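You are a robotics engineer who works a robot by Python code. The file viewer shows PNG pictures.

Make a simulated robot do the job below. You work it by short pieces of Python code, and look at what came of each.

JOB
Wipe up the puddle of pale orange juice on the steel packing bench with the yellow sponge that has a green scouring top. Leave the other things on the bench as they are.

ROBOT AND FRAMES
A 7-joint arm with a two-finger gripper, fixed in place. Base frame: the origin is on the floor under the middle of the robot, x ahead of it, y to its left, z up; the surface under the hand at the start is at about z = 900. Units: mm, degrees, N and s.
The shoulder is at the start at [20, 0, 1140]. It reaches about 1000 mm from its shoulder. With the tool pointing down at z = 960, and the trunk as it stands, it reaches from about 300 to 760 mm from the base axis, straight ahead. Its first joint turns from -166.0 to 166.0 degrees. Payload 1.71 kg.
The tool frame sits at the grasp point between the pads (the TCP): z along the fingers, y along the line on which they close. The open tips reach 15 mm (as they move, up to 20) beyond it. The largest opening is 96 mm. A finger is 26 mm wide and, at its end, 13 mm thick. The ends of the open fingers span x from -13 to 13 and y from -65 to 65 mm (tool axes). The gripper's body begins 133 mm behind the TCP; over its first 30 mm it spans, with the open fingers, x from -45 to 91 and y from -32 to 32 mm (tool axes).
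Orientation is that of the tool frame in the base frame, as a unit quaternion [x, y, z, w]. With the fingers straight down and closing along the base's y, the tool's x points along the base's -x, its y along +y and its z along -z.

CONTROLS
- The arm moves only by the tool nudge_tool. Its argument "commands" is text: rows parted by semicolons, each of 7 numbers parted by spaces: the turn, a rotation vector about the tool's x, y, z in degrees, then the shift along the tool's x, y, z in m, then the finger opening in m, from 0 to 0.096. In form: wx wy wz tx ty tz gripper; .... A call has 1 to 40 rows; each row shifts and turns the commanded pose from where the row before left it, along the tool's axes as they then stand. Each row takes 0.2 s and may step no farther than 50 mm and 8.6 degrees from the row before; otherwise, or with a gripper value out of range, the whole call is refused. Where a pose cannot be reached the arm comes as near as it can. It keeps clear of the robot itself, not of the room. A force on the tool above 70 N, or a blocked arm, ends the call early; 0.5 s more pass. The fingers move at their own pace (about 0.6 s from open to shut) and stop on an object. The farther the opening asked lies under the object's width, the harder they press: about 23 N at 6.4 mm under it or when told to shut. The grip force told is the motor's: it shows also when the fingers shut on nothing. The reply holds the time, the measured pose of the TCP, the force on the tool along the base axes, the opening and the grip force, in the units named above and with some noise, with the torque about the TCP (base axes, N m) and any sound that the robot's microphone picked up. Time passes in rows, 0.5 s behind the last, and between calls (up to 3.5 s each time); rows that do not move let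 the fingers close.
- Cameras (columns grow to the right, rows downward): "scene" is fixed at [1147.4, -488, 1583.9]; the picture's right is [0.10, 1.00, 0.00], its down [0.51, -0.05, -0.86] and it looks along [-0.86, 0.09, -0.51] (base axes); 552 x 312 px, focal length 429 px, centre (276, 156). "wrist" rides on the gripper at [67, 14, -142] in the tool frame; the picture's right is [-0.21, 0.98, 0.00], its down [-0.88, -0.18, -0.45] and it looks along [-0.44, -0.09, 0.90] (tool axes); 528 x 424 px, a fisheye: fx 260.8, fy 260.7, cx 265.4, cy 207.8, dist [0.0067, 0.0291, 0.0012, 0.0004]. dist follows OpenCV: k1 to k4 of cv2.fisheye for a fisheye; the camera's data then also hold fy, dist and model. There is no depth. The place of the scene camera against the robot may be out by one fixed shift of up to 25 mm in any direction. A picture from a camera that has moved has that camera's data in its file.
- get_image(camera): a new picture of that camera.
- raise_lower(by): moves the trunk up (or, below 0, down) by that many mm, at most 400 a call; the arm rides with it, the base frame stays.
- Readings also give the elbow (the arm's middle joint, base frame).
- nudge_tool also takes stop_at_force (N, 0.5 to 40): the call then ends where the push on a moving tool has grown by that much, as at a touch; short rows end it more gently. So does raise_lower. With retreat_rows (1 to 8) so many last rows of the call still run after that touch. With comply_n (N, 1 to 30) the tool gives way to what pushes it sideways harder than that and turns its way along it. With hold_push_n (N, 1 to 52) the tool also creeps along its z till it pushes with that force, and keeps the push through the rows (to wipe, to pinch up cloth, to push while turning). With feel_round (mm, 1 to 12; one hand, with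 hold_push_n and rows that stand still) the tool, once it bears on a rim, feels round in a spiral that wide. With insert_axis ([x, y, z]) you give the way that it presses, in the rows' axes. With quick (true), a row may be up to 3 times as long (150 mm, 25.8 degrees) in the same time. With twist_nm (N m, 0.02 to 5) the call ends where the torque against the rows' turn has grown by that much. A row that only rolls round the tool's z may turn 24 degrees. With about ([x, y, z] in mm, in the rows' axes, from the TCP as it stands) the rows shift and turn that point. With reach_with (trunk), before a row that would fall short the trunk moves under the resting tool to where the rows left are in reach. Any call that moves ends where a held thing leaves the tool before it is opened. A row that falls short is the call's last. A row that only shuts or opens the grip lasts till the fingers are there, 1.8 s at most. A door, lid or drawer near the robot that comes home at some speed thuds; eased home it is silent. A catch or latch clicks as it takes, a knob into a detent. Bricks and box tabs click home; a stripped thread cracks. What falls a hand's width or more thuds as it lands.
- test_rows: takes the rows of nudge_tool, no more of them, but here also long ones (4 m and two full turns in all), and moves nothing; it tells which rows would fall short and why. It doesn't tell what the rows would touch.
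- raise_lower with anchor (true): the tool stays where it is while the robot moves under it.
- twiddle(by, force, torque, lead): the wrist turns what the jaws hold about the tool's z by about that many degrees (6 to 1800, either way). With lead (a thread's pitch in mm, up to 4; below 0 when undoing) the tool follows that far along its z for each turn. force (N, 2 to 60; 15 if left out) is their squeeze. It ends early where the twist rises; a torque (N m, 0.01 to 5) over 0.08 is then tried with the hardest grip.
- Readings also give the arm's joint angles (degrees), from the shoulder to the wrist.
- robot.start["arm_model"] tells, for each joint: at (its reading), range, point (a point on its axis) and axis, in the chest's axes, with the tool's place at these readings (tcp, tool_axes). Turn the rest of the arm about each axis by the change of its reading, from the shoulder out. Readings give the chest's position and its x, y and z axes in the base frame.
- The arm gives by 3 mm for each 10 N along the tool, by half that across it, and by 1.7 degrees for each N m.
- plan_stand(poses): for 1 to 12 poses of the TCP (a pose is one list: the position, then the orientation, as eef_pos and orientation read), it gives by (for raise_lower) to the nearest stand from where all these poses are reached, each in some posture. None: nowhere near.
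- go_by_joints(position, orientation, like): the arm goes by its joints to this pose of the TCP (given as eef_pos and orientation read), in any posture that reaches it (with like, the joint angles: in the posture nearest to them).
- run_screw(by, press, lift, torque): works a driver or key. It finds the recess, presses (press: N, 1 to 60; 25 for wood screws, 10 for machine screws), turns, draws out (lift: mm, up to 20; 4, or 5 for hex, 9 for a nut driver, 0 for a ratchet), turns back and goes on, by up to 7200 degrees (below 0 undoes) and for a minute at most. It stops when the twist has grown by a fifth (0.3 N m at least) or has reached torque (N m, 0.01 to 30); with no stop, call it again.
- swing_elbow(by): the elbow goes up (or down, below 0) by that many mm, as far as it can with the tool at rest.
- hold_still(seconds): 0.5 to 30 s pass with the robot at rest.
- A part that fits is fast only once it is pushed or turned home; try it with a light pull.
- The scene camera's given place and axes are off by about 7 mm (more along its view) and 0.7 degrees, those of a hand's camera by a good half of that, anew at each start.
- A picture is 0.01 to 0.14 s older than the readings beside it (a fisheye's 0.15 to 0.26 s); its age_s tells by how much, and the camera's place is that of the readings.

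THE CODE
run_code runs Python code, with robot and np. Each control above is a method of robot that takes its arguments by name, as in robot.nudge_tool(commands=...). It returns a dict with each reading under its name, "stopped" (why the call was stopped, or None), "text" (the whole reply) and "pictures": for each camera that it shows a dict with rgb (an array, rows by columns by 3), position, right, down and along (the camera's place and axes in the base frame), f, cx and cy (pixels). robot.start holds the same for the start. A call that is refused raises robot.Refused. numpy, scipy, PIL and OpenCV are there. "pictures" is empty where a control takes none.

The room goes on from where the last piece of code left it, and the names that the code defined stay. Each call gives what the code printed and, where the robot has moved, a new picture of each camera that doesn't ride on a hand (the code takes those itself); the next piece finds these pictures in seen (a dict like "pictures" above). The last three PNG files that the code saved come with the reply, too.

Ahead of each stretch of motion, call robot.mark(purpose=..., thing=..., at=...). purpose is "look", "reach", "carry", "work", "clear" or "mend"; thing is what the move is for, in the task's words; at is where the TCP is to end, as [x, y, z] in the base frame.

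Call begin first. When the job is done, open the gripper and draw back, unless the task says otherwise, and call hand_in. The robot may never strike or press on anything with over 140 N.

Request:
begin()

```text
The code runs in /workdir/runs/start0.
t: 0.0
eef_pos: [-14.5, -585.1, 1145.0]
orientation: [0.0, 1.0, -0.001, -0.001]
wrist_force: [-0.4, 0.9, 1.0]
wrist_torque: [-0.02, 0.0, 0.01]
grip_width: 95.8
grasp_force: 0.1
joint angles: [94.6, 32.9, -1.5, 72.9, 1.8, 74.2, -96.4]
elbow: [-2.6, -248.4, 1458.3]
trunk travel left (down, up): [-219.0, 167.0]
chest position: [18.9, 1.0, 1138.7]
chest axes: [[0.9999, -0.0002, -0.0164], [0.0002, 1.0, 0.0001], [0.0164, -0.0001, 0.9999]]
at 0 s; pictures: scene
```

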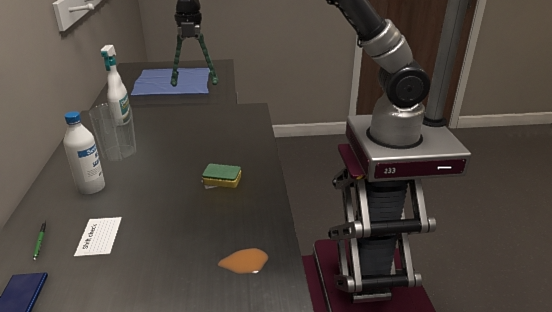

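```python
import numpy as np, cv2
from PIL import Image
s=robot.start
for k,v in s.items():
    if k not in('pictures',): print(k,v)
for k,p in s['pictures'].items():
    print(k,{a:b for a,b in p.items() if a!='rgb'})
def save(rgb,name,sc=1):
    im=Image.fromarray(rgb)
    im=im.resize((int(im.width*sc),int(im.height*sc)),Image.LANCZOS); im.save(name)
r=robot.get_image(camera='scene'); sc0=r['pictures']['scene']
r=robot.get_image(camera='wrist'); w0=r['pictures']['wrist']
print({a:b for a,b in w0.items() if a!='rgb'})
save(sc0['rgb'],'scene0.png',3); save(w0['rgb'],'wrist0.png',2)
```

```text
stopped None
text t: 0.0
eef_pos: [-14.5, -585.1, 1145.0]
orientation: [0.0, 1.0, -0.001, -0.001]
wrist_force: [-0.4, 0.9, 1.0]
wrist_torque: [-0.02, 0.0, 0.01]
grip_width: 95.8
grasp_force: 0.1
joint angles: [94.6, 32.9, -1.5, 72.9, 1.8, 74.2, -96.4]
elbow: [-2.6, -248.4, 1458.3]
trunk travel left (down, up): [-219.0, 167.0]
chest position: [18.9, 1.0, 1138.7]
chest axes: [[0.9999, -0.0002, -0.0164], [0.0002, 1.0, 0.0001], [0.0164, -0.0001, 0.9999]]
t 0.0
eef_pos [-14.5, -585.1, 1145.0]
orientation [0.0, 1.0, -0.001, -0.001]
wrist_force [-0.4, 0.9, 1.0]
wrist_torque [-0.02, 0.0, 0.01]
grip_width 95.8
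grasp_force 0.1
joint angles [94.6, 32.9, -1.5, 72.9, 1.8, 74.2, -96.4]
elbow [-2.6, -248.4, 1458.3]
trunk travel left (down, up) [-219.0, 167.0]
chest position [18.9, 1.0, 1138.7]
chest axes [[0.9999, -0.0002, -0.0164], [0.0002, 1.0, 0.0001], [0.0164, -0.0001, 0.9999]]
arm_model {'at': [94.62, 32.93, -1.53, 72.86, 1.77, 74.21, -96.37], 'range': [[-164.0, 164.0], [-84.0, 118.0], [-147.0, 147.0], [2.0, 147.0], [-164.0, 164.0], [-115.0, 115.0], [-172.0, 172.0]], 'point': [[4.1, 0.0, -168.9], [1.3, 0.1, 0.5], [-5.7, -65.4, 101.7], [-25.2, -250.2, 317.0], [-36.9, -364.0, 324.5], [-59.5, -583.5, 261.8], [-57.3, -583.7, 191.8]], 'axis': [[0.0164, -0.0001, -0.9999], [0.9966, -0.0806, 0.0163], [-0.0576, -0.5419, 0.8385], [0.9947, -0.1029, 0.0018], [-0.0985, -0.9568, -0.2736], [0.9933, -0.1112, 0.0315], [0.0315, -0.0018, -0.9995]], 'slides': [False, False, False, False, False, False, False], 'tcp': [-51.4, -584.0, 4.9], 'tool_axes': [[-0.9995, 0.0002, -0.0315], [0.0003, 1.0, -0.0018], [0.0315, -0.0018, -0.9995]]}
scene {'position': array([1147.4, -488. , 1583.9]), 'right': array([0.0989, 0.9951, 0.    ]), 'down': array([ 0.507 , -0.0504, -0.8605]), 'along': array([-0.8562,  0.0851, -0.5095]), 'f': 428.6, 'cx': 276.0, 'cy': 156.0, 'age_s': 0.118}
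wrist {'position': array([ -81.8, -569. , 1287.8]), 'right': array([ 0.2066,  0.9785, -0.0018]), 'down': array([ 0.877 , -0.1844,  0.4438]), 'along': array([ 0.4339, -0.0933, -0.8961]), 'f': 260.8, 'cx': 265.4, 'cy': 207.8, 'fy': 260.7, 'dist': array([0.0067, 0.0291, 0.0012, 0.0004]), 'model': 'fisheye', 'age_s': 0.246}
{'position': array([ -81.8, -569. , 1287.8]), 'right': array([ 0.2066,  0.9785, -0.0018]), 'down': array([ 0.877 , -0.1844,  0.4438]), 'along': array([ 0.4339, -0.0933, -0.8961]), 'f': 260.8, 'cx': 265.4, 'cy': 207.8, 'fy': 260.7, 'dist': array([0.0067, 0.0291, 0.0012, 0.0004]), 'model': 'fisheye', 'age_s': 0.246}
at 0 s; pictures: scene0.png, wrist0.png
```

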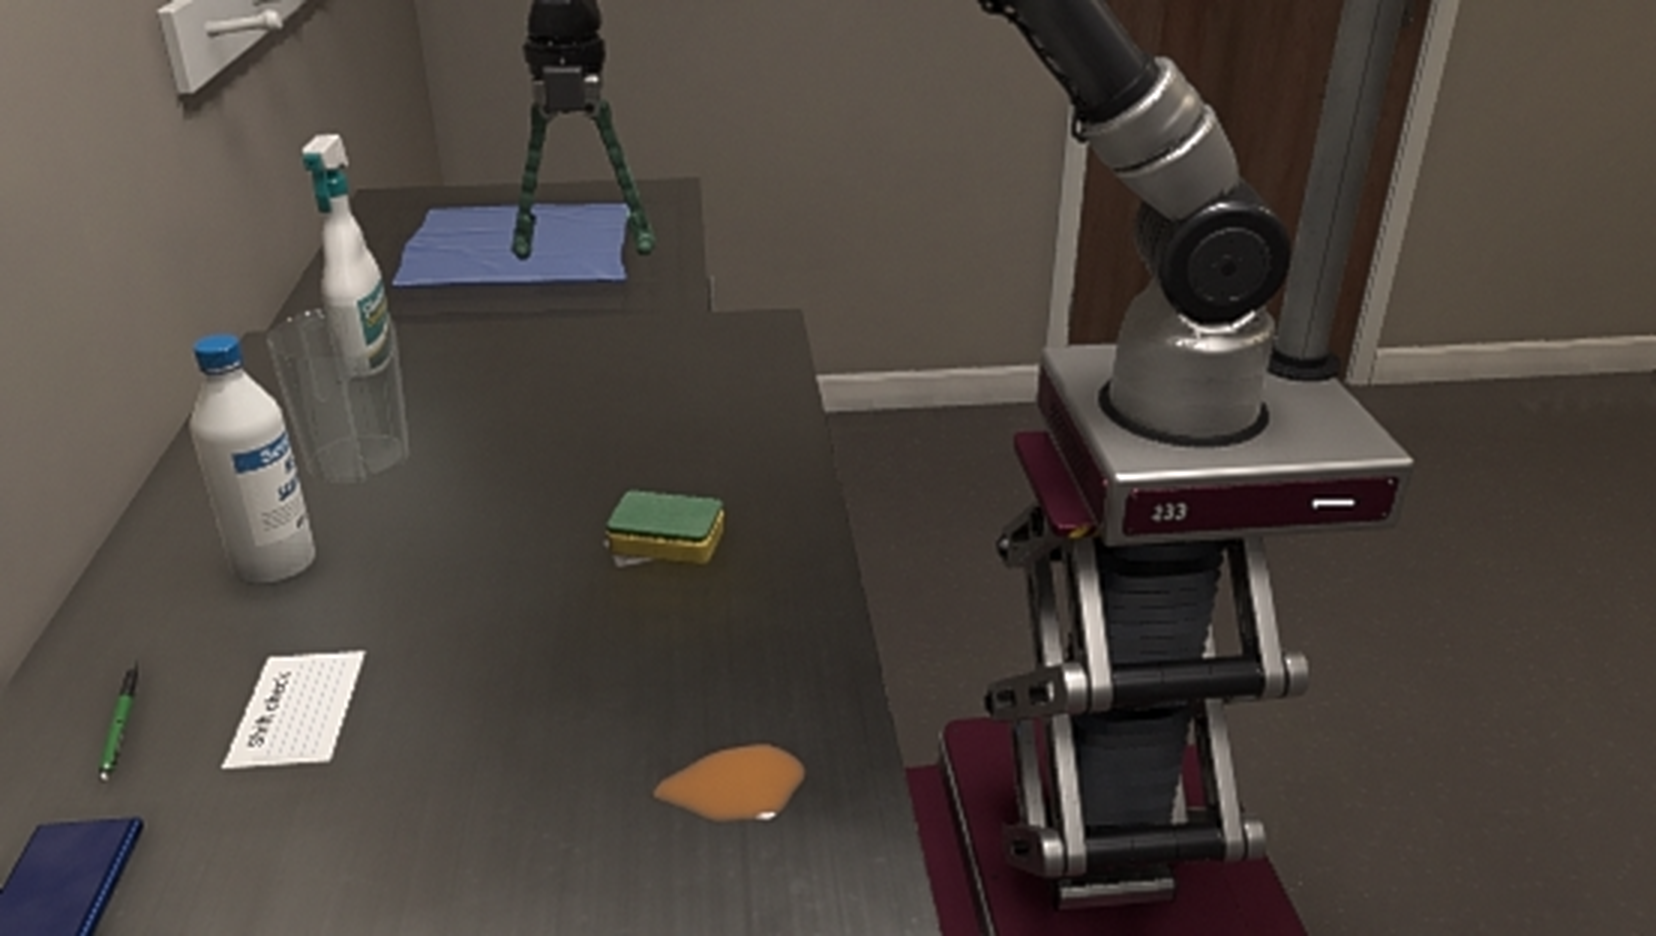

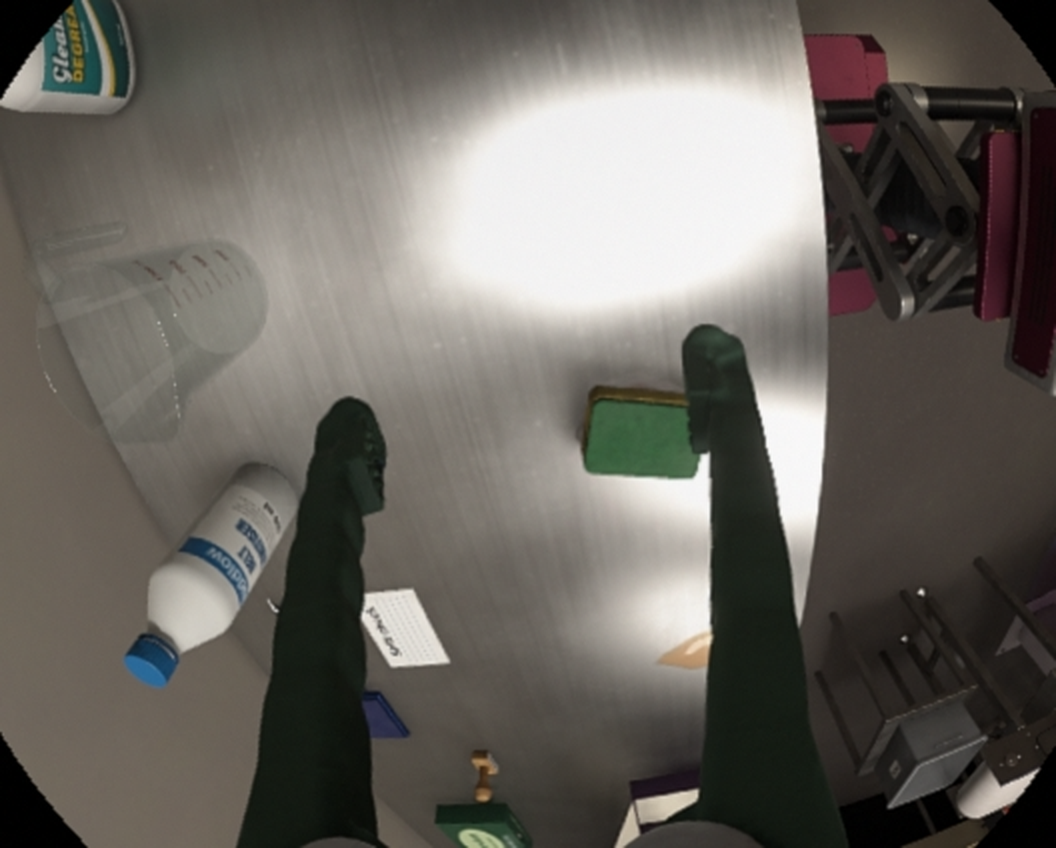

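```python
def avg(cam,n=8):
    ps=[robot.get_image(camera=cam)['pictures'][cam] for i in range(n)]
    p=dict(ps[-1]); p['rgb']=np.mean([q['rgb'].astype(float) for q in ps],0).round().astype(np.uint8); return p
sc0=avg('scene'); w0=avg('wrist')
def crop(p,box,name,sc=10,gain=1):
    x0,y0,x1,y1=box
    a=np.clip(p['rgb'][y0:y1,x0:x1].astype(float)*gain,0,255).astype(np.uint8)
    Image.fromarray(a).resize(((x1-x0)*sc,(y1-y0)*sc),Image.BICUBIC).save(name)
def ray(p,u,v):
    if p.get('model')=='fisheye':
        K=np.array([[p['f'],0,p['cx']],[0,p['fy'],p['cy']],[0,0,1]])
        x,y=cv2.fisheye.undistortPoints(np.array([[[u,v]]],float),K,np.array(p['dist']))[0,0]
    else: x=(u-p['cx'])/p['f']; y=(v-p['cy'])/p['f']
    d=x*np.array(p['right'])+y*np.array(p['down'])+np.array(p['along']); return d/np.linalg.norm(d)
def onz(p,u,v,z):
    d=ray(p,u,v); o=np.array(p['position']); return o+d*(z-o[2])/d[2]
def proj(p,P):
    P=np.atleast_2d(P)-p['position']; C=np.stack([P@p['right'],P@p['down'],P@p['along']],1)
    if p.get('model')=='fisheye':
        K=np.array([[p['f'],0,p['cx']],[0,p['fy'],p['cy']],[0,0,1]])
        return cv2.fisheye.distortPoints((C[:,:2]/C[:,2:])[None],K,np.array(p['dist']))[0]
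    return C[:,:2]/C[:,2:]*p['f']+[p['cx'],p['cy']]
def tri(obs):
    A=np.zeros((3,3));b=np.zeros(3)
    for p,u,v in obs:
        d=ray(p,u,v);M=np.eye(3)-np.outer(d,d);A+=M;b+=M@p['position']
    X=np.linalg.solve(A,b)
    return X,[round(float(np.linalg.norm(np.cross(X-p['position'],ray(p,u,v)))),1) for p,u,v in obs]
np.set_printoptions(precision=1,suppress=True)
crop(sc0,(190,150,260,200),'a.png',16,1.5)
crop(w0,(280,180,370,250),'b.png',12)
crop(sc0,(205,235,285,285),'c.png',14,1.3)
```

```text
at 0 s; pictures: a.png, b.png, c.png
```

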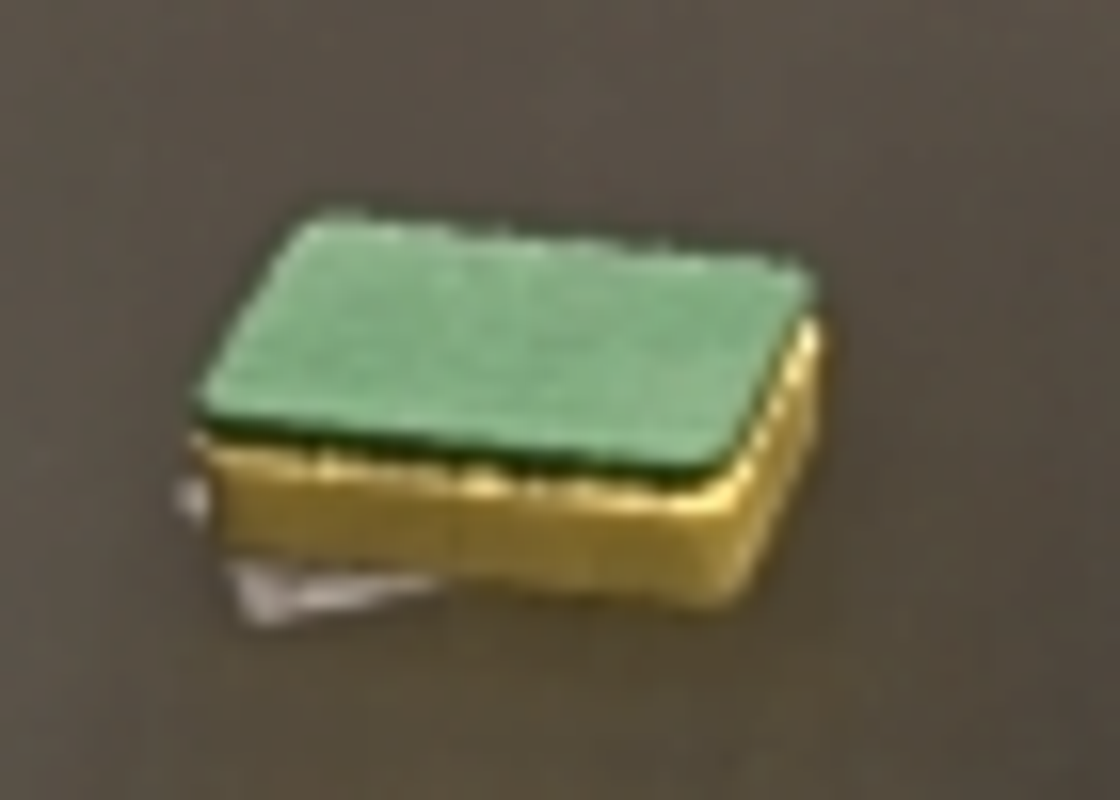

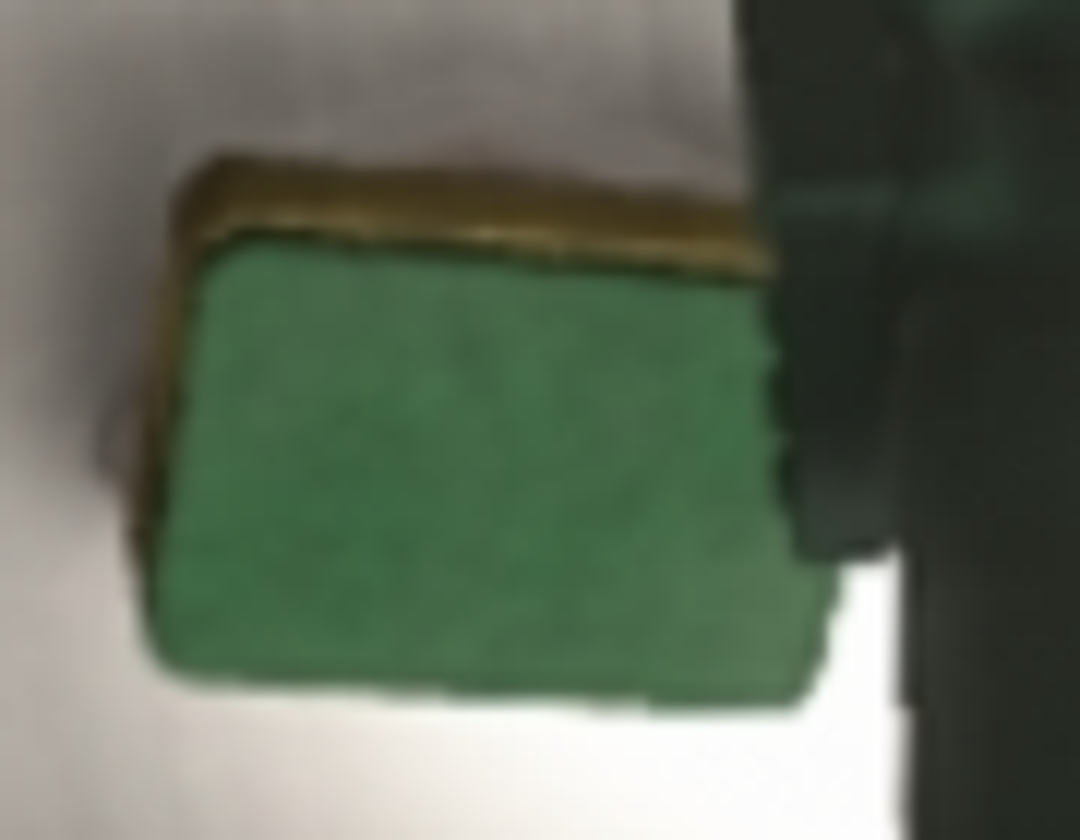

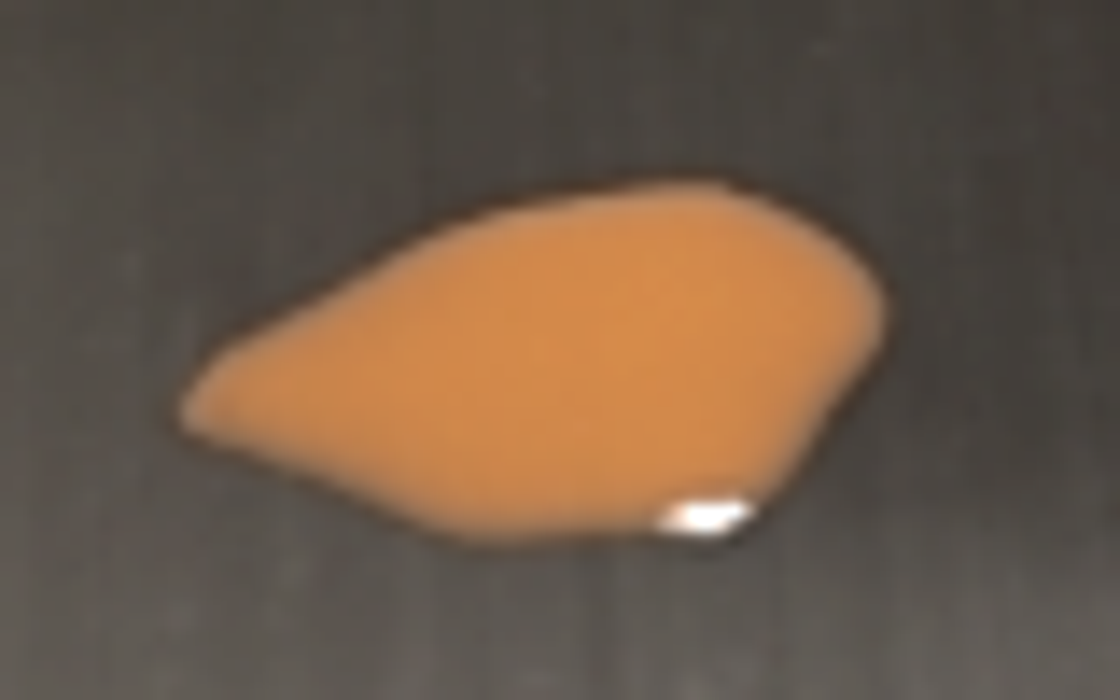

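```python
def S(x,y): return (sc0,190+x/16-.5,150+y/16-.5)
def W(x,y): return (w0,280+x/12-.5,180+y/12-.5)
print('far-left',tri([S(312,218),W(205,238)]))
print('near-left',tri([S(192,405),W(145,680)]))
print('near-right',tri([S(725,467),W(815,715)]))
# paper corners
for a,b in [((268,656),(363,593)),((365,651),(413,589)),((331,761),(450,662)),((222,768),(390,667))]:
    print('paper',tri([(sc0,a[0]/3-.5,a[1]/3-.5),(w0,b[0]/2-.5,b[1]/2-.5)]))
print('puddle tip',tri([(sc0,205+180/14-.5,235+415/14-.5),(w0,657/2-.5,661/2-.5)]))
for z in (925,935,945):
    print(z)
    for q in [(312,218),(192,405),(725,467),(818,265)]: print(' S',onz(*S(*q),z))
    for q in [(205,238),(145,680),(815,715)]: print(' W',onz(*W(*q),z))
for q in [(180,415),(230,350),(480,215),(700,180),(840,240),(890,310),(760,510),(480,545),(330,480)]:
    print(onz(sc0,205+q[0]/14-.5,235+q[1]/14-.5,900))
print('edge',onz(sc0,803/3,311/3,900),onz(sc0,940/3,930/3,900),onz(w0,828/2,300/2,900),onz(w0,800/2,10/2,900),onz(w0,806/2,600/2,900))
print('rest',[onz(*S(*q),900) for q in [(180,490),(255,625),(440,590)]])
```

```text
far-left (array([  83.7, -566.6,  938.9]), [9.2, 9.2])
near-left (array([ 145.5, -584.5,  939.6]), [9.5, 9.5])
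near-right (array([ 170.8, -494.3,  939.8]), [9.2, 9.2])
paper (array([ 279. , -849.3,  907.3]), [16.8, 16.8])
paper (array([ 274.7, -779.8,  908.7]), [8.6, 8.6])
paper (array([ 403.4, -779. ,  907.9]), [7.7, 7.7])
paper (array([ 404.8, -857.5,  908.9]), [7.1, 7.1])
puddle tip (array([ 455.3, -538.3,  906.6]), [9.2, 9.2])
925
 S [  61.5 -577.7  925. ]
 S [ 122.7 -596.5  925. ]
 S [ 151.6 -503.7  925. ]
 S [  87.  -485.8  925. ]
 W [  89.5 -556.9  925. ]
 W [ 154.  -575.2  925. ]
 W [ 181.5 -481.4  925. ]
935
 S [  78.  -576.3  935. ]
 S [ 138.2 -594.8  935. ]
 S [ 166.7 -503.4  935. ]
 S [ 103.1 -485.8  935. ]
 W [  84.8 -557.3  935. ]
 W [ 147.5 -575.1  935. ]
 W [ 174.2 -483.8  935. ]
945
 S [  94.5 -575.   945. ]
 S [ 153.8 -593.2  945. ]
 S [ 181.8 -503.2  945. ]
 S [ 119.2 -485.8  945. ]
 W [  80.1 -557.6  945. ]
 W [ 141.  -574.9  945. ]
 W [ 167.  -486.2  945. ]
[ 449.2 -548.   900. ]
[ 435.7 -540.4  900. ]
[ 408.8 -500.1  900. ]
[ 404.1 -463.9  900. ]
[ 420.4 -442.   900. ]
[ 437.1 -435.3  900. ]
[ 478.3 -458.8  900. ]
[ 481.3 -501.9  900. ]
[ 465.4 -524.7  900. ]
edge [-408.4 -366.4  900. ] [ 591.5 -359.6  900. ] [  51.4 -343.4  900. ] [-183.1 -343.1  900. ] [ 413.5 -339.   900. ]
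rest [array([ 111.6, -601.3,  900. ]), array([ 155.3, -586.2,  900. ]), array([ 147.7, -554.5,  900. ])]
at 0 s; pictures: none, as the robot has not moved
```

```python
from scipy.spatial.transform import Rotation as R, Slerp
print(proj(sc0,[[-14.5,-585-56,1132],[-14.5,-585+56,1132]])*3+1.5)
R0=R.from_quat([0,1,0,0])
def Rz(a): return R.from_euler('z',a,degrees=True)*R0
last=robot.start
def rows_from(poses,start=None):
    p,r=start if start else (np.array(last['eef_pos']),R.from_quat(last['orientation']))
    out=[]
    for P,Q,g in poses:
        w=(r.inv()*Q).as_rotvec(degrees=True); t=r.inv().apply(np.array(P)-p)/1000
        out.append('%.4f %.4f %.4f %.5f %.5f %.5f %.4f'%(*w,*t,g/1000)); p=np.array(P,float); r=Q
    return '; '.join(out)
def ease(n):
    t=np.arange(1,n+1)/n; return 0.35*t+0.65*(t*t*(3-2*t))
def line(P,Q,g,n,start=None,ctrl=None):
    p,r=start if start else (np.array(last['eef_pos']),R.from_quat(last['orientation']))
    sl=Slerp([0,1],R.concatenate([r,Q])); P=np.array(P,float); p=np.array(p,float)
    c=(p+P)/2 if ctrl is None else np.array(ctrl,float)
    return [((1-s)**2*p+2*s*(1-s)*c+s*s*P,sl(min(s,1)),g) for s in ease(n)]
def run(poses,**k):
    global last
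    last=robot.nudge_tool(commands=rows_from(poses),**k); print(last['text']); return last
for a in (74,-106):
    ps=line([126,-520,1020],Rz(a),96,13 if a>0 else 18)
    ps2=ps+[([126,-520,935],Rz(a),96),([126,-520,990],Rz(a),96),([380,-470,930],Rz(a+16),96),([530,-470,930],Rz(a+16),96),([530,-560,930],Rz(a+16),96)]
    print(robot.test_rows(commands=rows_from(ps2))['text'])
```

```text
[[546.1 265.3]
 [665.6 260.9]]
would fall short: row 18 (row 18: the arm is stretched; short by 17.0 mm and 0.0 degrees; no clear posture reaches the last pose from here; it does with the tool turned by [-11.0, -11.0, 0.0] degrees about the base axes; with reach_with the robot looks for a place from which the rows are in reach)
would fall short: row 23 (row 23: the arm is stretched; short by 19.0 mm and 0.0 degrees; no clear posture reaches the last pose from here; it does with the tool turned by [-11.0, -11.0, 0.0] degrees about the base axes; with reach_with the robot looks for a place from which the rows are in reach)
at 0 s; pictures: scene
```

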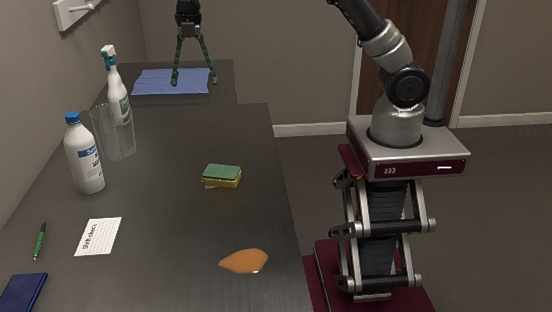

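```python
robot.mark(purpose='reach',thing='yellow sponge with green scouring top',at=[126,-520,935])
run(line([126,-520,1005],Rz(74),96,13,ctrl=[95,-535,1100]))
w1=avg('wrist',4); sc1=avg('scene',4)
print({a:b for a,b in w1.items() if a!='rgb'})
save(w1['rgb'],'w1.png',2); crop(w1,(190,130,370,290),'w1c.png',6)
```

```text
t: 3.8
eef_pos: [124.9, -518.3, 1006.3]
orientation: [-0.603, 0.798, -0.002, 0.0]
wrist_force: [0.1, -0.2, 0.8]
wrist_torque: [0.0, 0.01, -0.01]
grip_width: 95.8
grasp_force: 0.1
joint angles: [92.3, 33.0, 16.0, 99.5, -10.3, 48.6, -146.1]
elbow: [19.6, -248.9, 1456.5]
joints allow a turn about the tool's z of: [360.0, -70.0]
trunk travel left (down, up): [-219.0, 167.0]
chest position: [18.9, 1.0, 1138.7]
chest axes: [[0.9999, -0.0001, -0.0163], [0.0001, 1.0, 0.0], [0.0163, 0.0, 0.9999]]
{'position': array([  92.5, -578.2, 1147.2]), 'right': array([-0.9,  0.5, -0. ]), 'down': array([0.4, 0.8, 0.4]), 'along': array([ 0.2,  0.4, -0.9]), 'f': 260.8, 'cx': 265.4, 'cy': 207.8, 'fy': 260.7, 'dist': array([0., 0., 0., 0.]), 'model': 'fisheye', 'age_s': 0.244}
at 4 s; pictures: scene, w1.png, w1c.png
```

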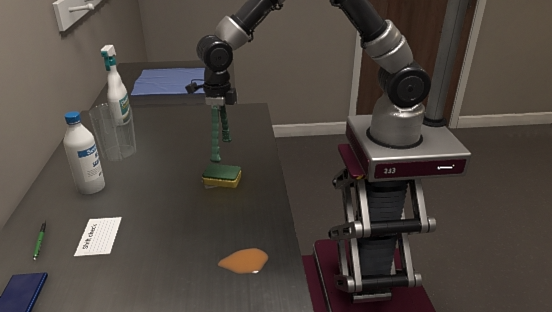

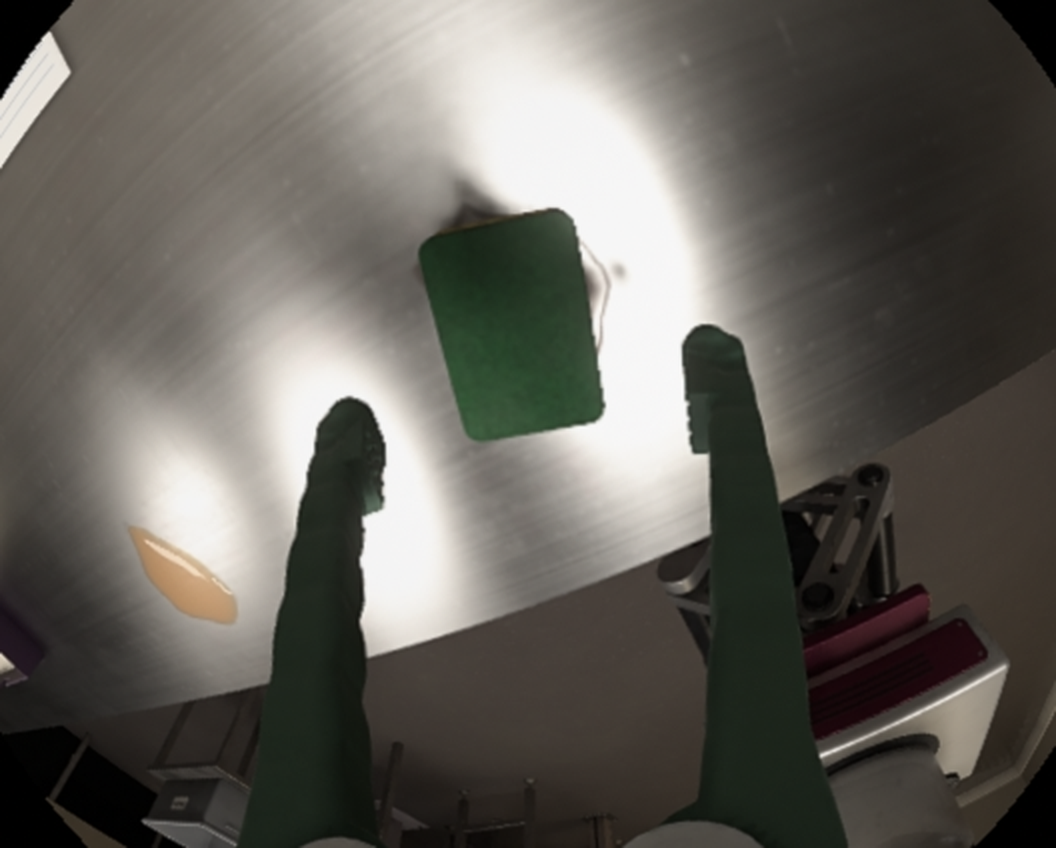

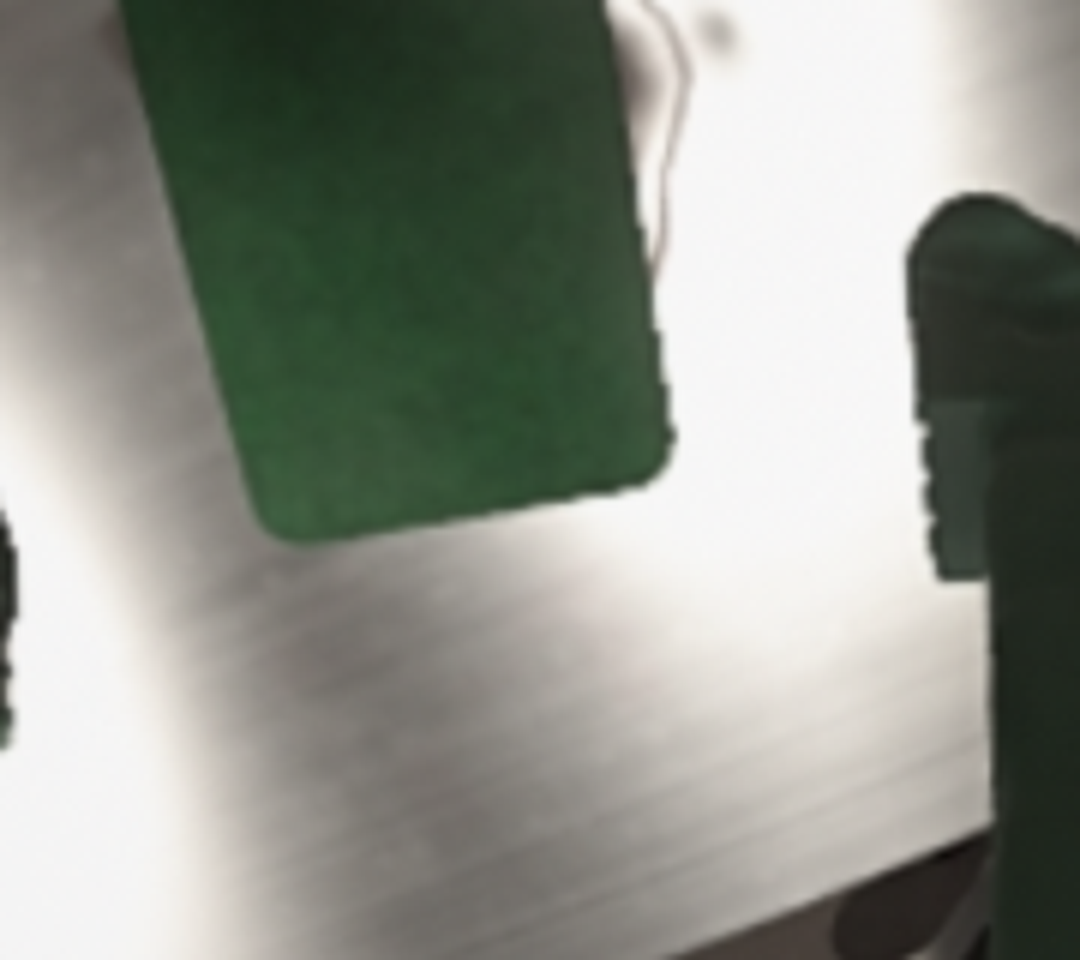

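```python
crop(w1,(195,80,325,230),'w1c.png',7,1.0)
def W1(x,y): return (w1,x/2-.5,y/2-.5)
scc=dict(sc0); scc['position']=sc0['position']+np.array([0,19,0])
def S2(x,y): return (scc,190+x/16-.5,150+y/16-.5)
print(tri([W(205,238),W1(570,205)]),tri([W(205,238),W1(570,205),S2(312,218)]))
print(tri([W(145,680),W1(416,240)]),tri([W(145,680),W1(416,240),S2(192,405)]))
print(tri([W(815,715),W1(468,444)]),tri([W(815,715),W1(468,444),S2(725,467)]))
print(tri([W1(607,419),S2(818,265)]))
for z in (928,932,936,940):
    C=np.array([onz(*W1(*q),z) for q in [(570,205),(416,240),(468,444),(607,419)]])
    print(z,C.mean(0),[ (round(np.linalg.norm(C[i]-C[i-1]),1),round(np.degrees(np.arctan2(*(C[i]-C[i-1])[1::-1])),1)) for i in range(4)])
print('tip',tri([W1(128,525),(w0,657/2-.5,661/2-.5)]),tri([W1(128,525),(w0,657/2-.5,661/2-.5),(scc,205+180/14-.5,235+415/14-.5)]))
print('paper',tri([W1(71,72),(w0,413/2-.5,589/2-.5)]),tri([W1(71,72),(w0,413/2-.5,589/2-.5),(scc,365/3-.5,651/3-.5)]))
print([onz(*W1(*q),903) for q in [(128,525),(145,572),(185,613),(232,624),(236,600),(200,562),(160,538)]])
print([onz(*W1(*q),903) for q in [(582,242),(610,285),(600,350),(465,205),(417,270)]])
```

```text
(array([  85.1, -559.2,  933.8]), [2.0, 2.0]) (array([  84.1, -558.6,  937.9]), [1.3, 3.1, 1.8])
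(array([ 145.8, -576.8,  937.5]), [1.7, 1.7]) (array([ 145. , -576.2,  939.2]), [1.2, 2.3, 1.1])
(array([ 178.1, -483. ,  928.7]), [0.9, 0.9]) (array([ 172.9, -485.5,  938. ]), [1.3, 2.6, 1.5])
(array([ 111.2, -468.4,  939. ]), [1.8, 1.8])
928 [ 130.8 -521.9  928. ] [(np.float64(99.9), np.float64(-106.2)), (np.float64(65.8), np.float64(-15.7)), (np.float64(99.4), np.float64(72.6)), (np.float64(67.9), np.float64(163.9))]
932 [ 130.1 -522.9  932. ] [(np.float64(98.1), np.float64(-106.2)), (np.float64(64.6), np.float64(-15.7)), (np.float64(97.6), np.float64(72.6)), (np.float64(66.6), np.float64(163.9))]
936 [ 129.4 -523.9  936. ] [(np.float64(96.3), np.float64(-106.2)), (np.float64(63.4), np.float64(-15.7)), (np.float64(95.8), np.float64(72.6)), (np.float64(65.4), np.float64(163.9))]
940 [ 128.7 -525.   940. ] [(np.float64(94.5), np.float64(-106.2)), (np.float64(62.2), np.float64(-15.7)), (np.float64(94.0), np.float64(72.6)), (np.float64(64.2), np.float64(163.9))]
tip (array([ 487.7, -527.9,  884.8]), [1.8, 1.8]) (array([ 456. , -530.2,  906.4]), [2.9, 1.3, 1.7])
paper (array([ 267.4, -767.8,  913.3]), [0.2, 0.2]) (array([ 270.4, -770. ,  909.7]), [0.7, 0.5, 0.3])
[array([ 462.6, -532.3,  903. ]), array([ 491.2, -492.5,  903. ]), array([ 491.3, -443.8,  903. ]), array([ 451.8, -418.2,  903. ]), array([ 423.4, -437.8,  903. ]), array([ 423. , -479.1,  903. ]), array([ 440.9, -510.6,  903. ])]
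[array([  86.7, -540.7,  903. ]), array([  83.9, -516.1,  903. ]), array([ 102.2, -488.4,  903. ]), array([ 126.2, -581.3,  903. ]), array([ 161.5, -565.8,  903. ])]
at 4 s; pictures: w1c.png
```

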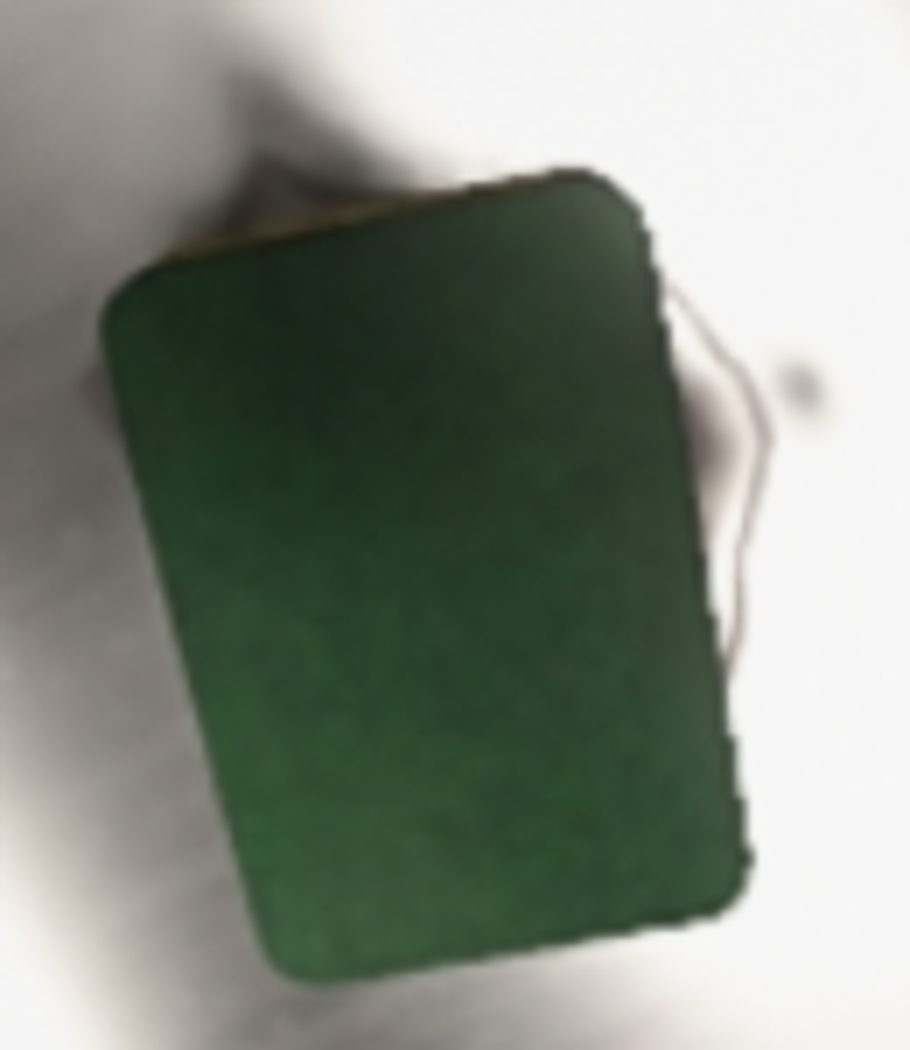

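```python
G=np.array([129,-523,931.]); Q=Rz(73.7)
robot.mark(purpose='reach',thing='yellow sponge with green scouring top',at=G.tolist())
run(line(G,Q,96,7)+[(G,Q,96),(G,Q,56)])
w2=avg('wrist',4); sc2=avg('scene',6)
save(w2['rgb'],'w2.png',2); crop(sc2,(190,140,260,200),'a.png',14,1.5)
```

```text
t: 6.1
eef_pos: [128.5, -524.2, 930.3]
orientation: [-0.6, 0.8, 0.0, -0.001]
wrist_force: [0.7, 0.0, 0.9]
mean force: [-0.41, -0.02, 0.5]
wrist_torque: [-0.02, 0.02, 0.0]
grip_width: 57.0
grasp_force: 2.0
joint angles: [90.2, 40.4, 14.1, 100.8, -13.0, 40.2, -143.1]
elbow: [30.8, -289.6, 1421.1]
joints allow a turn about the tool's z of: [360.0, -70.0]
trunk travel left (down, up): [-219.0, 167.0]
chest position: [19.1, 1.0, 1138.7]
chest axes: [[0.9999, -0.0001, -0.0165], [0.0001, 1.0, 0.0], [0.0165, 0.0, 0.9999]]
at 6 s; pictures: scene, w2.png, a.png
```

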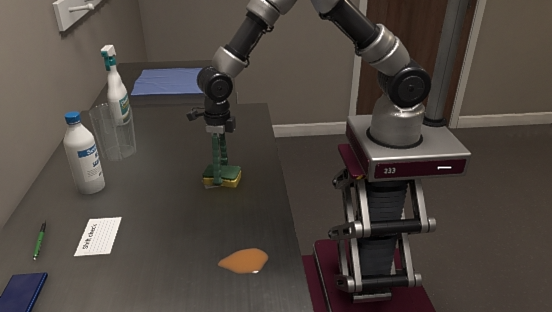

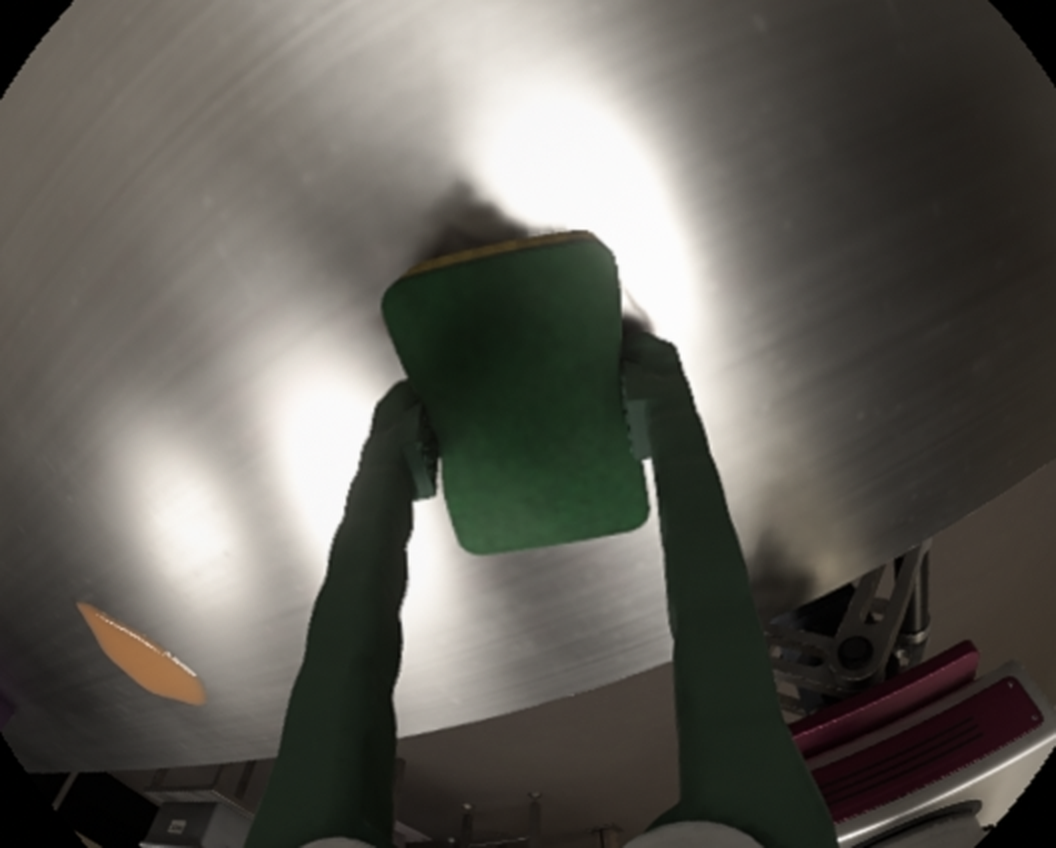

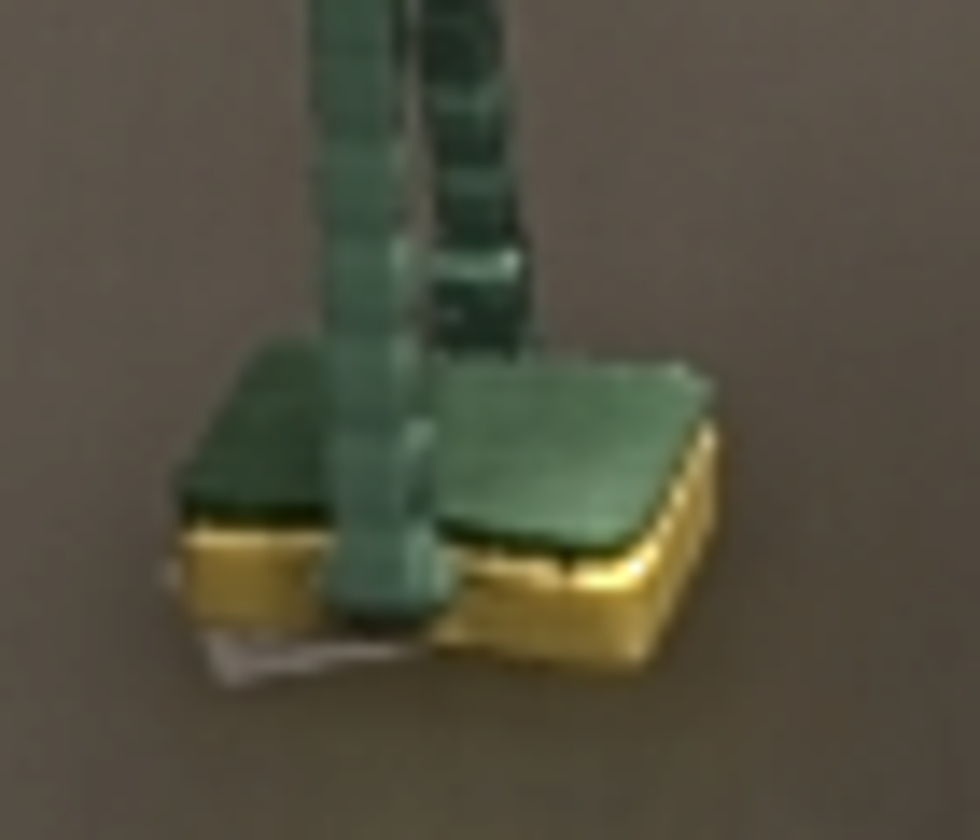

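```python
last=robot.nudge_tool(commands='0 0 0 0 0 0 0.044'); print(last['text'])
w3=avg('wrist',4); sc3=avg('scene',6)
save(w3['rgb'],'w2.png',2); crop(sc3,(190,140,260,200),'a.png',14,1.5)
def W2(x,y): return (w2,x/2-.5,y/2-.5)
print('tip',tri([W1(128,525),W2(77,603),(w0,657/2-.5,661/2-.5),(scc,205+180/14-.5,235+415/14-.5)]))
```

```text
t: 6.9
eef_pos: [129.0, -523.9, 930.7]
orientation: [-0.6, 0.8, 0.0, -0.003]
wrist_force: [-0.7, 0.0, 2.2]
mean force: [-0.23, -0.01, 1.73]
wrist_torque: [0.01, 0.02, 0.0]
grip_width: 45.0
grasp_force: 5.0
joint angles: [90.0, 40.3, 14.0, 100.9, -13.0, 40.1, -142.9]
elbow: [30.8, -289.6, 1421.1]
joints allow a turn about the tool's z of: [360.0, -70.0]
trunk travel left (down, up): [-219.0, 167.0]
chest position: [19.0, 1.1, 1138.7]
chest axes: [[0.9999, -0.0001, -0.0164], [0.0001, 1.0, -0.0001], [0.0164, 0.0001, 0.9999]]
tip (array([ 456.5, -530.5,  907.3]), [2.5, 2.2, 2.1, 2.1])
at 7 s; pictures: scene, w2.png, a.png
```

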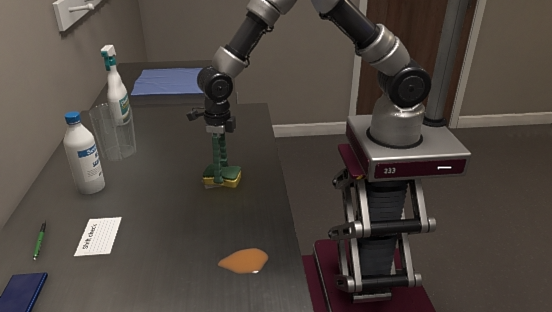

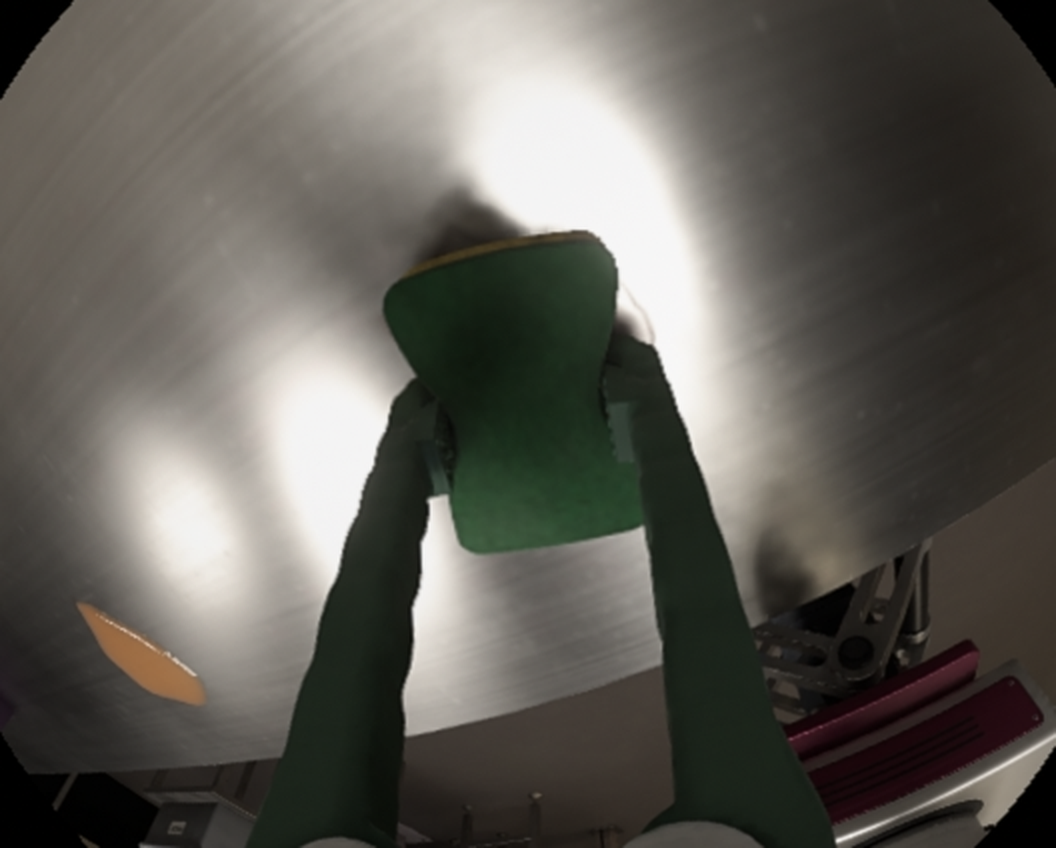

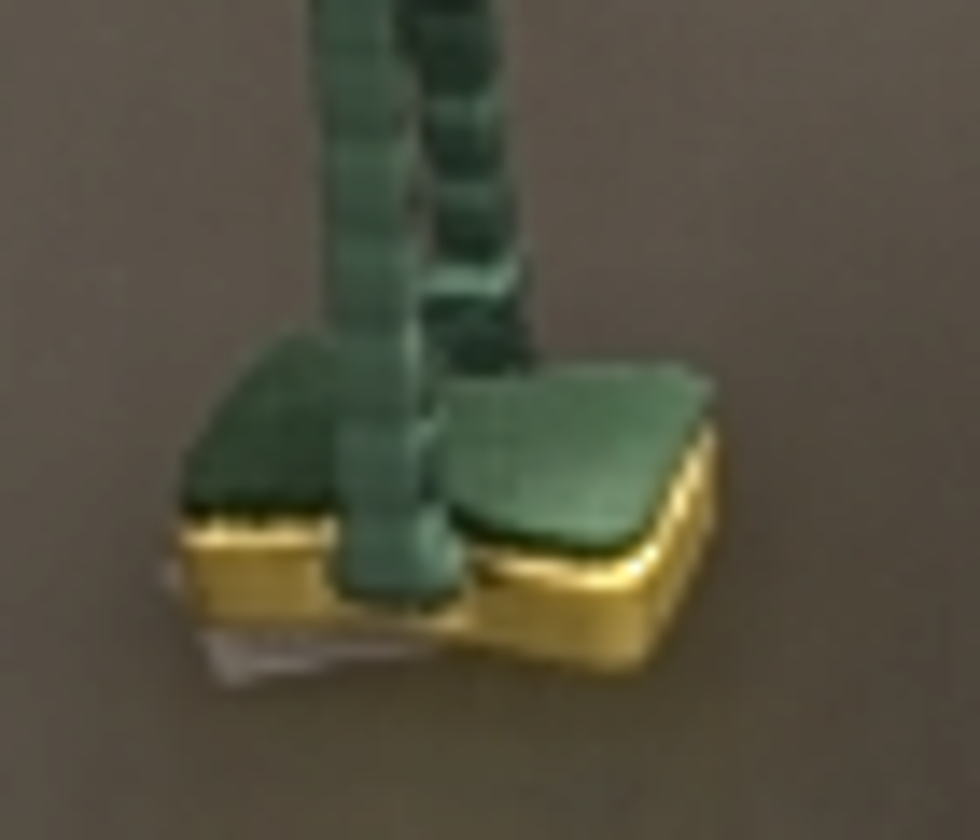

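```python
def orange(p):
    a=p['rgb'].astype(int); return ((a[...,0]-a[...,2])>45)&(a[...,0]>a[...,1]+18)
m=orange(sc0); m[:235]=0; m[:,290:]=0
vs,us=np.nonzero(m); PP=np.array([onz(scc,u,v,906) for u,v in zip(us,vs)])
print(PP.min(0),PP.max(0),PP.mean(0))
m=orange(w1); m[:250]=0; m[:,130:]=0; m[330:]=0
vs,us=np.nonzero(m); PW=np.array([onz(w1,u,v,906) for u,v in zip(us,vs)])
print(PW.min(0),PW.max(0),PW.mean(0))
for a in range(-20,41,10):
    e=np.array([np.cos(np.radians(a)),np.sin(np.radians(a)),0]); print(a,np.ptp(PP@e).round(1),np.ptp(PW@e).round(1))
print('edge',onz(scc,890/3,705/3,906),onz(scc,925/3,865/3,906),onz(*W2(150,770),906),onz(*W2(270,760),906),onz(*W1(200,700),906))
print('purple',onz(*W1(45,657),906),onz(*W1(0,600),906),onz(w0,632/2,782/2,906),onz(w0,700/2,768/2,906))
ps=line([453,-385,945],Rz(5),44,16)+[([453,-580,928],Rz(5),44)]
print(robot.test_rows(commands=rows_from(ps))['text'])
```

```text
[ 412.2 -525.   906. ] [ 485.2 -419.2  906. ] [ 450.1 -468.7  906. ]
[ 419.5 -528.2  906. ] [ 488.6 -423.2  906. ] [ 452.2 -472.1  906. ]
-20 79.5 77.0
-10 75.9 72.8
0 73.0 69.2
10 71.2 71.2
20 73.0 72.5
30 74.9 73.9
40 79.3 78.2
edge [ 378.3 -343.4  906. ] [ 542.1 -342.5  906. ] [ 663.9 -340.7  906. ] [ 458.5 -341.9  906. ] [ 597.6 -344.5  906. ]
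purple [ 811.4 -459.   906. ] [ 778.6 -545.8  906. ] [ 816.1 -584.2  906. ] [ 807.9 -467.2  906. ]
every row is in reach
at 7 s; pictures: scene
```

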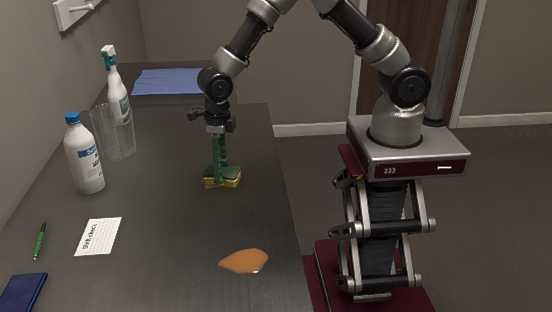

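```python
def bez(pts,Q,g,n,start=None,r0=0.08,r1=0.95):
    p,r=start if start else (np.array(last['eef_pos']),R.from_quat(last['orientation']))
    c1,c2,P=[np.array(x,float) for x in pts]
    t=np.linspace(0,1,400)[:,None]
    C=(1-t)**3*p+3*t*(1-t)**2*c1+3*t*t*(1-t)*c2+t**3*P
    L=np.r_[0,np.cumsum(np.linalg.norm(np.diff(C,axis=0),axis=1))]; L/=L[-1]
    sl=Slerp([0,1],R.concatenate([r,Q]))
    return [(np.array([np.interp(s,L,C[:,i]) for i in range(3)]),sl(np.clip((s-r0)/(r1-r0),0,1)),g) for s in ease(n)]
QW=Rz(5)
robot.mark(purpose='carry',thing='yellow sponge, to the puddle of juice',at=[450,-388,930])
run(bez([[135,-521,1015],[430,-392,1015],[450,-388,940]],QW,44,15))
w4=avg('wrist',4); sc4=avg('scene',6)
save(w4['rgb'],'w2.png',2); crop(sc4,(180,150,320,290),'a.png',7,1.5)
```

```text
t: 10.3
eef_pos: [451.6, -388.9, 940.0]
orientation: [-0.042, 0.999, 0.003, 0.001]
wrist_force: [0.4, -0.5, -0.6]
wrist_torque: [-0.01, 0.0, 0.01]
grip_width: 45.0
grasp_force: 4.6
joint angles: [42.8, 42.1, -1.0, 92.0, 2.4, 45.6, -50.1]
elbow: [238.4, -201.0, 1412.9]
joints allow a turn about the tool's z of: [260.0, -170.0]
trunk travel left (down, up): [-219.0, 167.0]
chest position: [19.3, 1.0, 1138.7]
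chest axes: [[0.9999, 0.0, -0.0167], [0.0, 1.0, 0.0001], [0.0167, -0.0001, 0.9999]]
at 10 s; pictures: scene, w2.png, a.png
```

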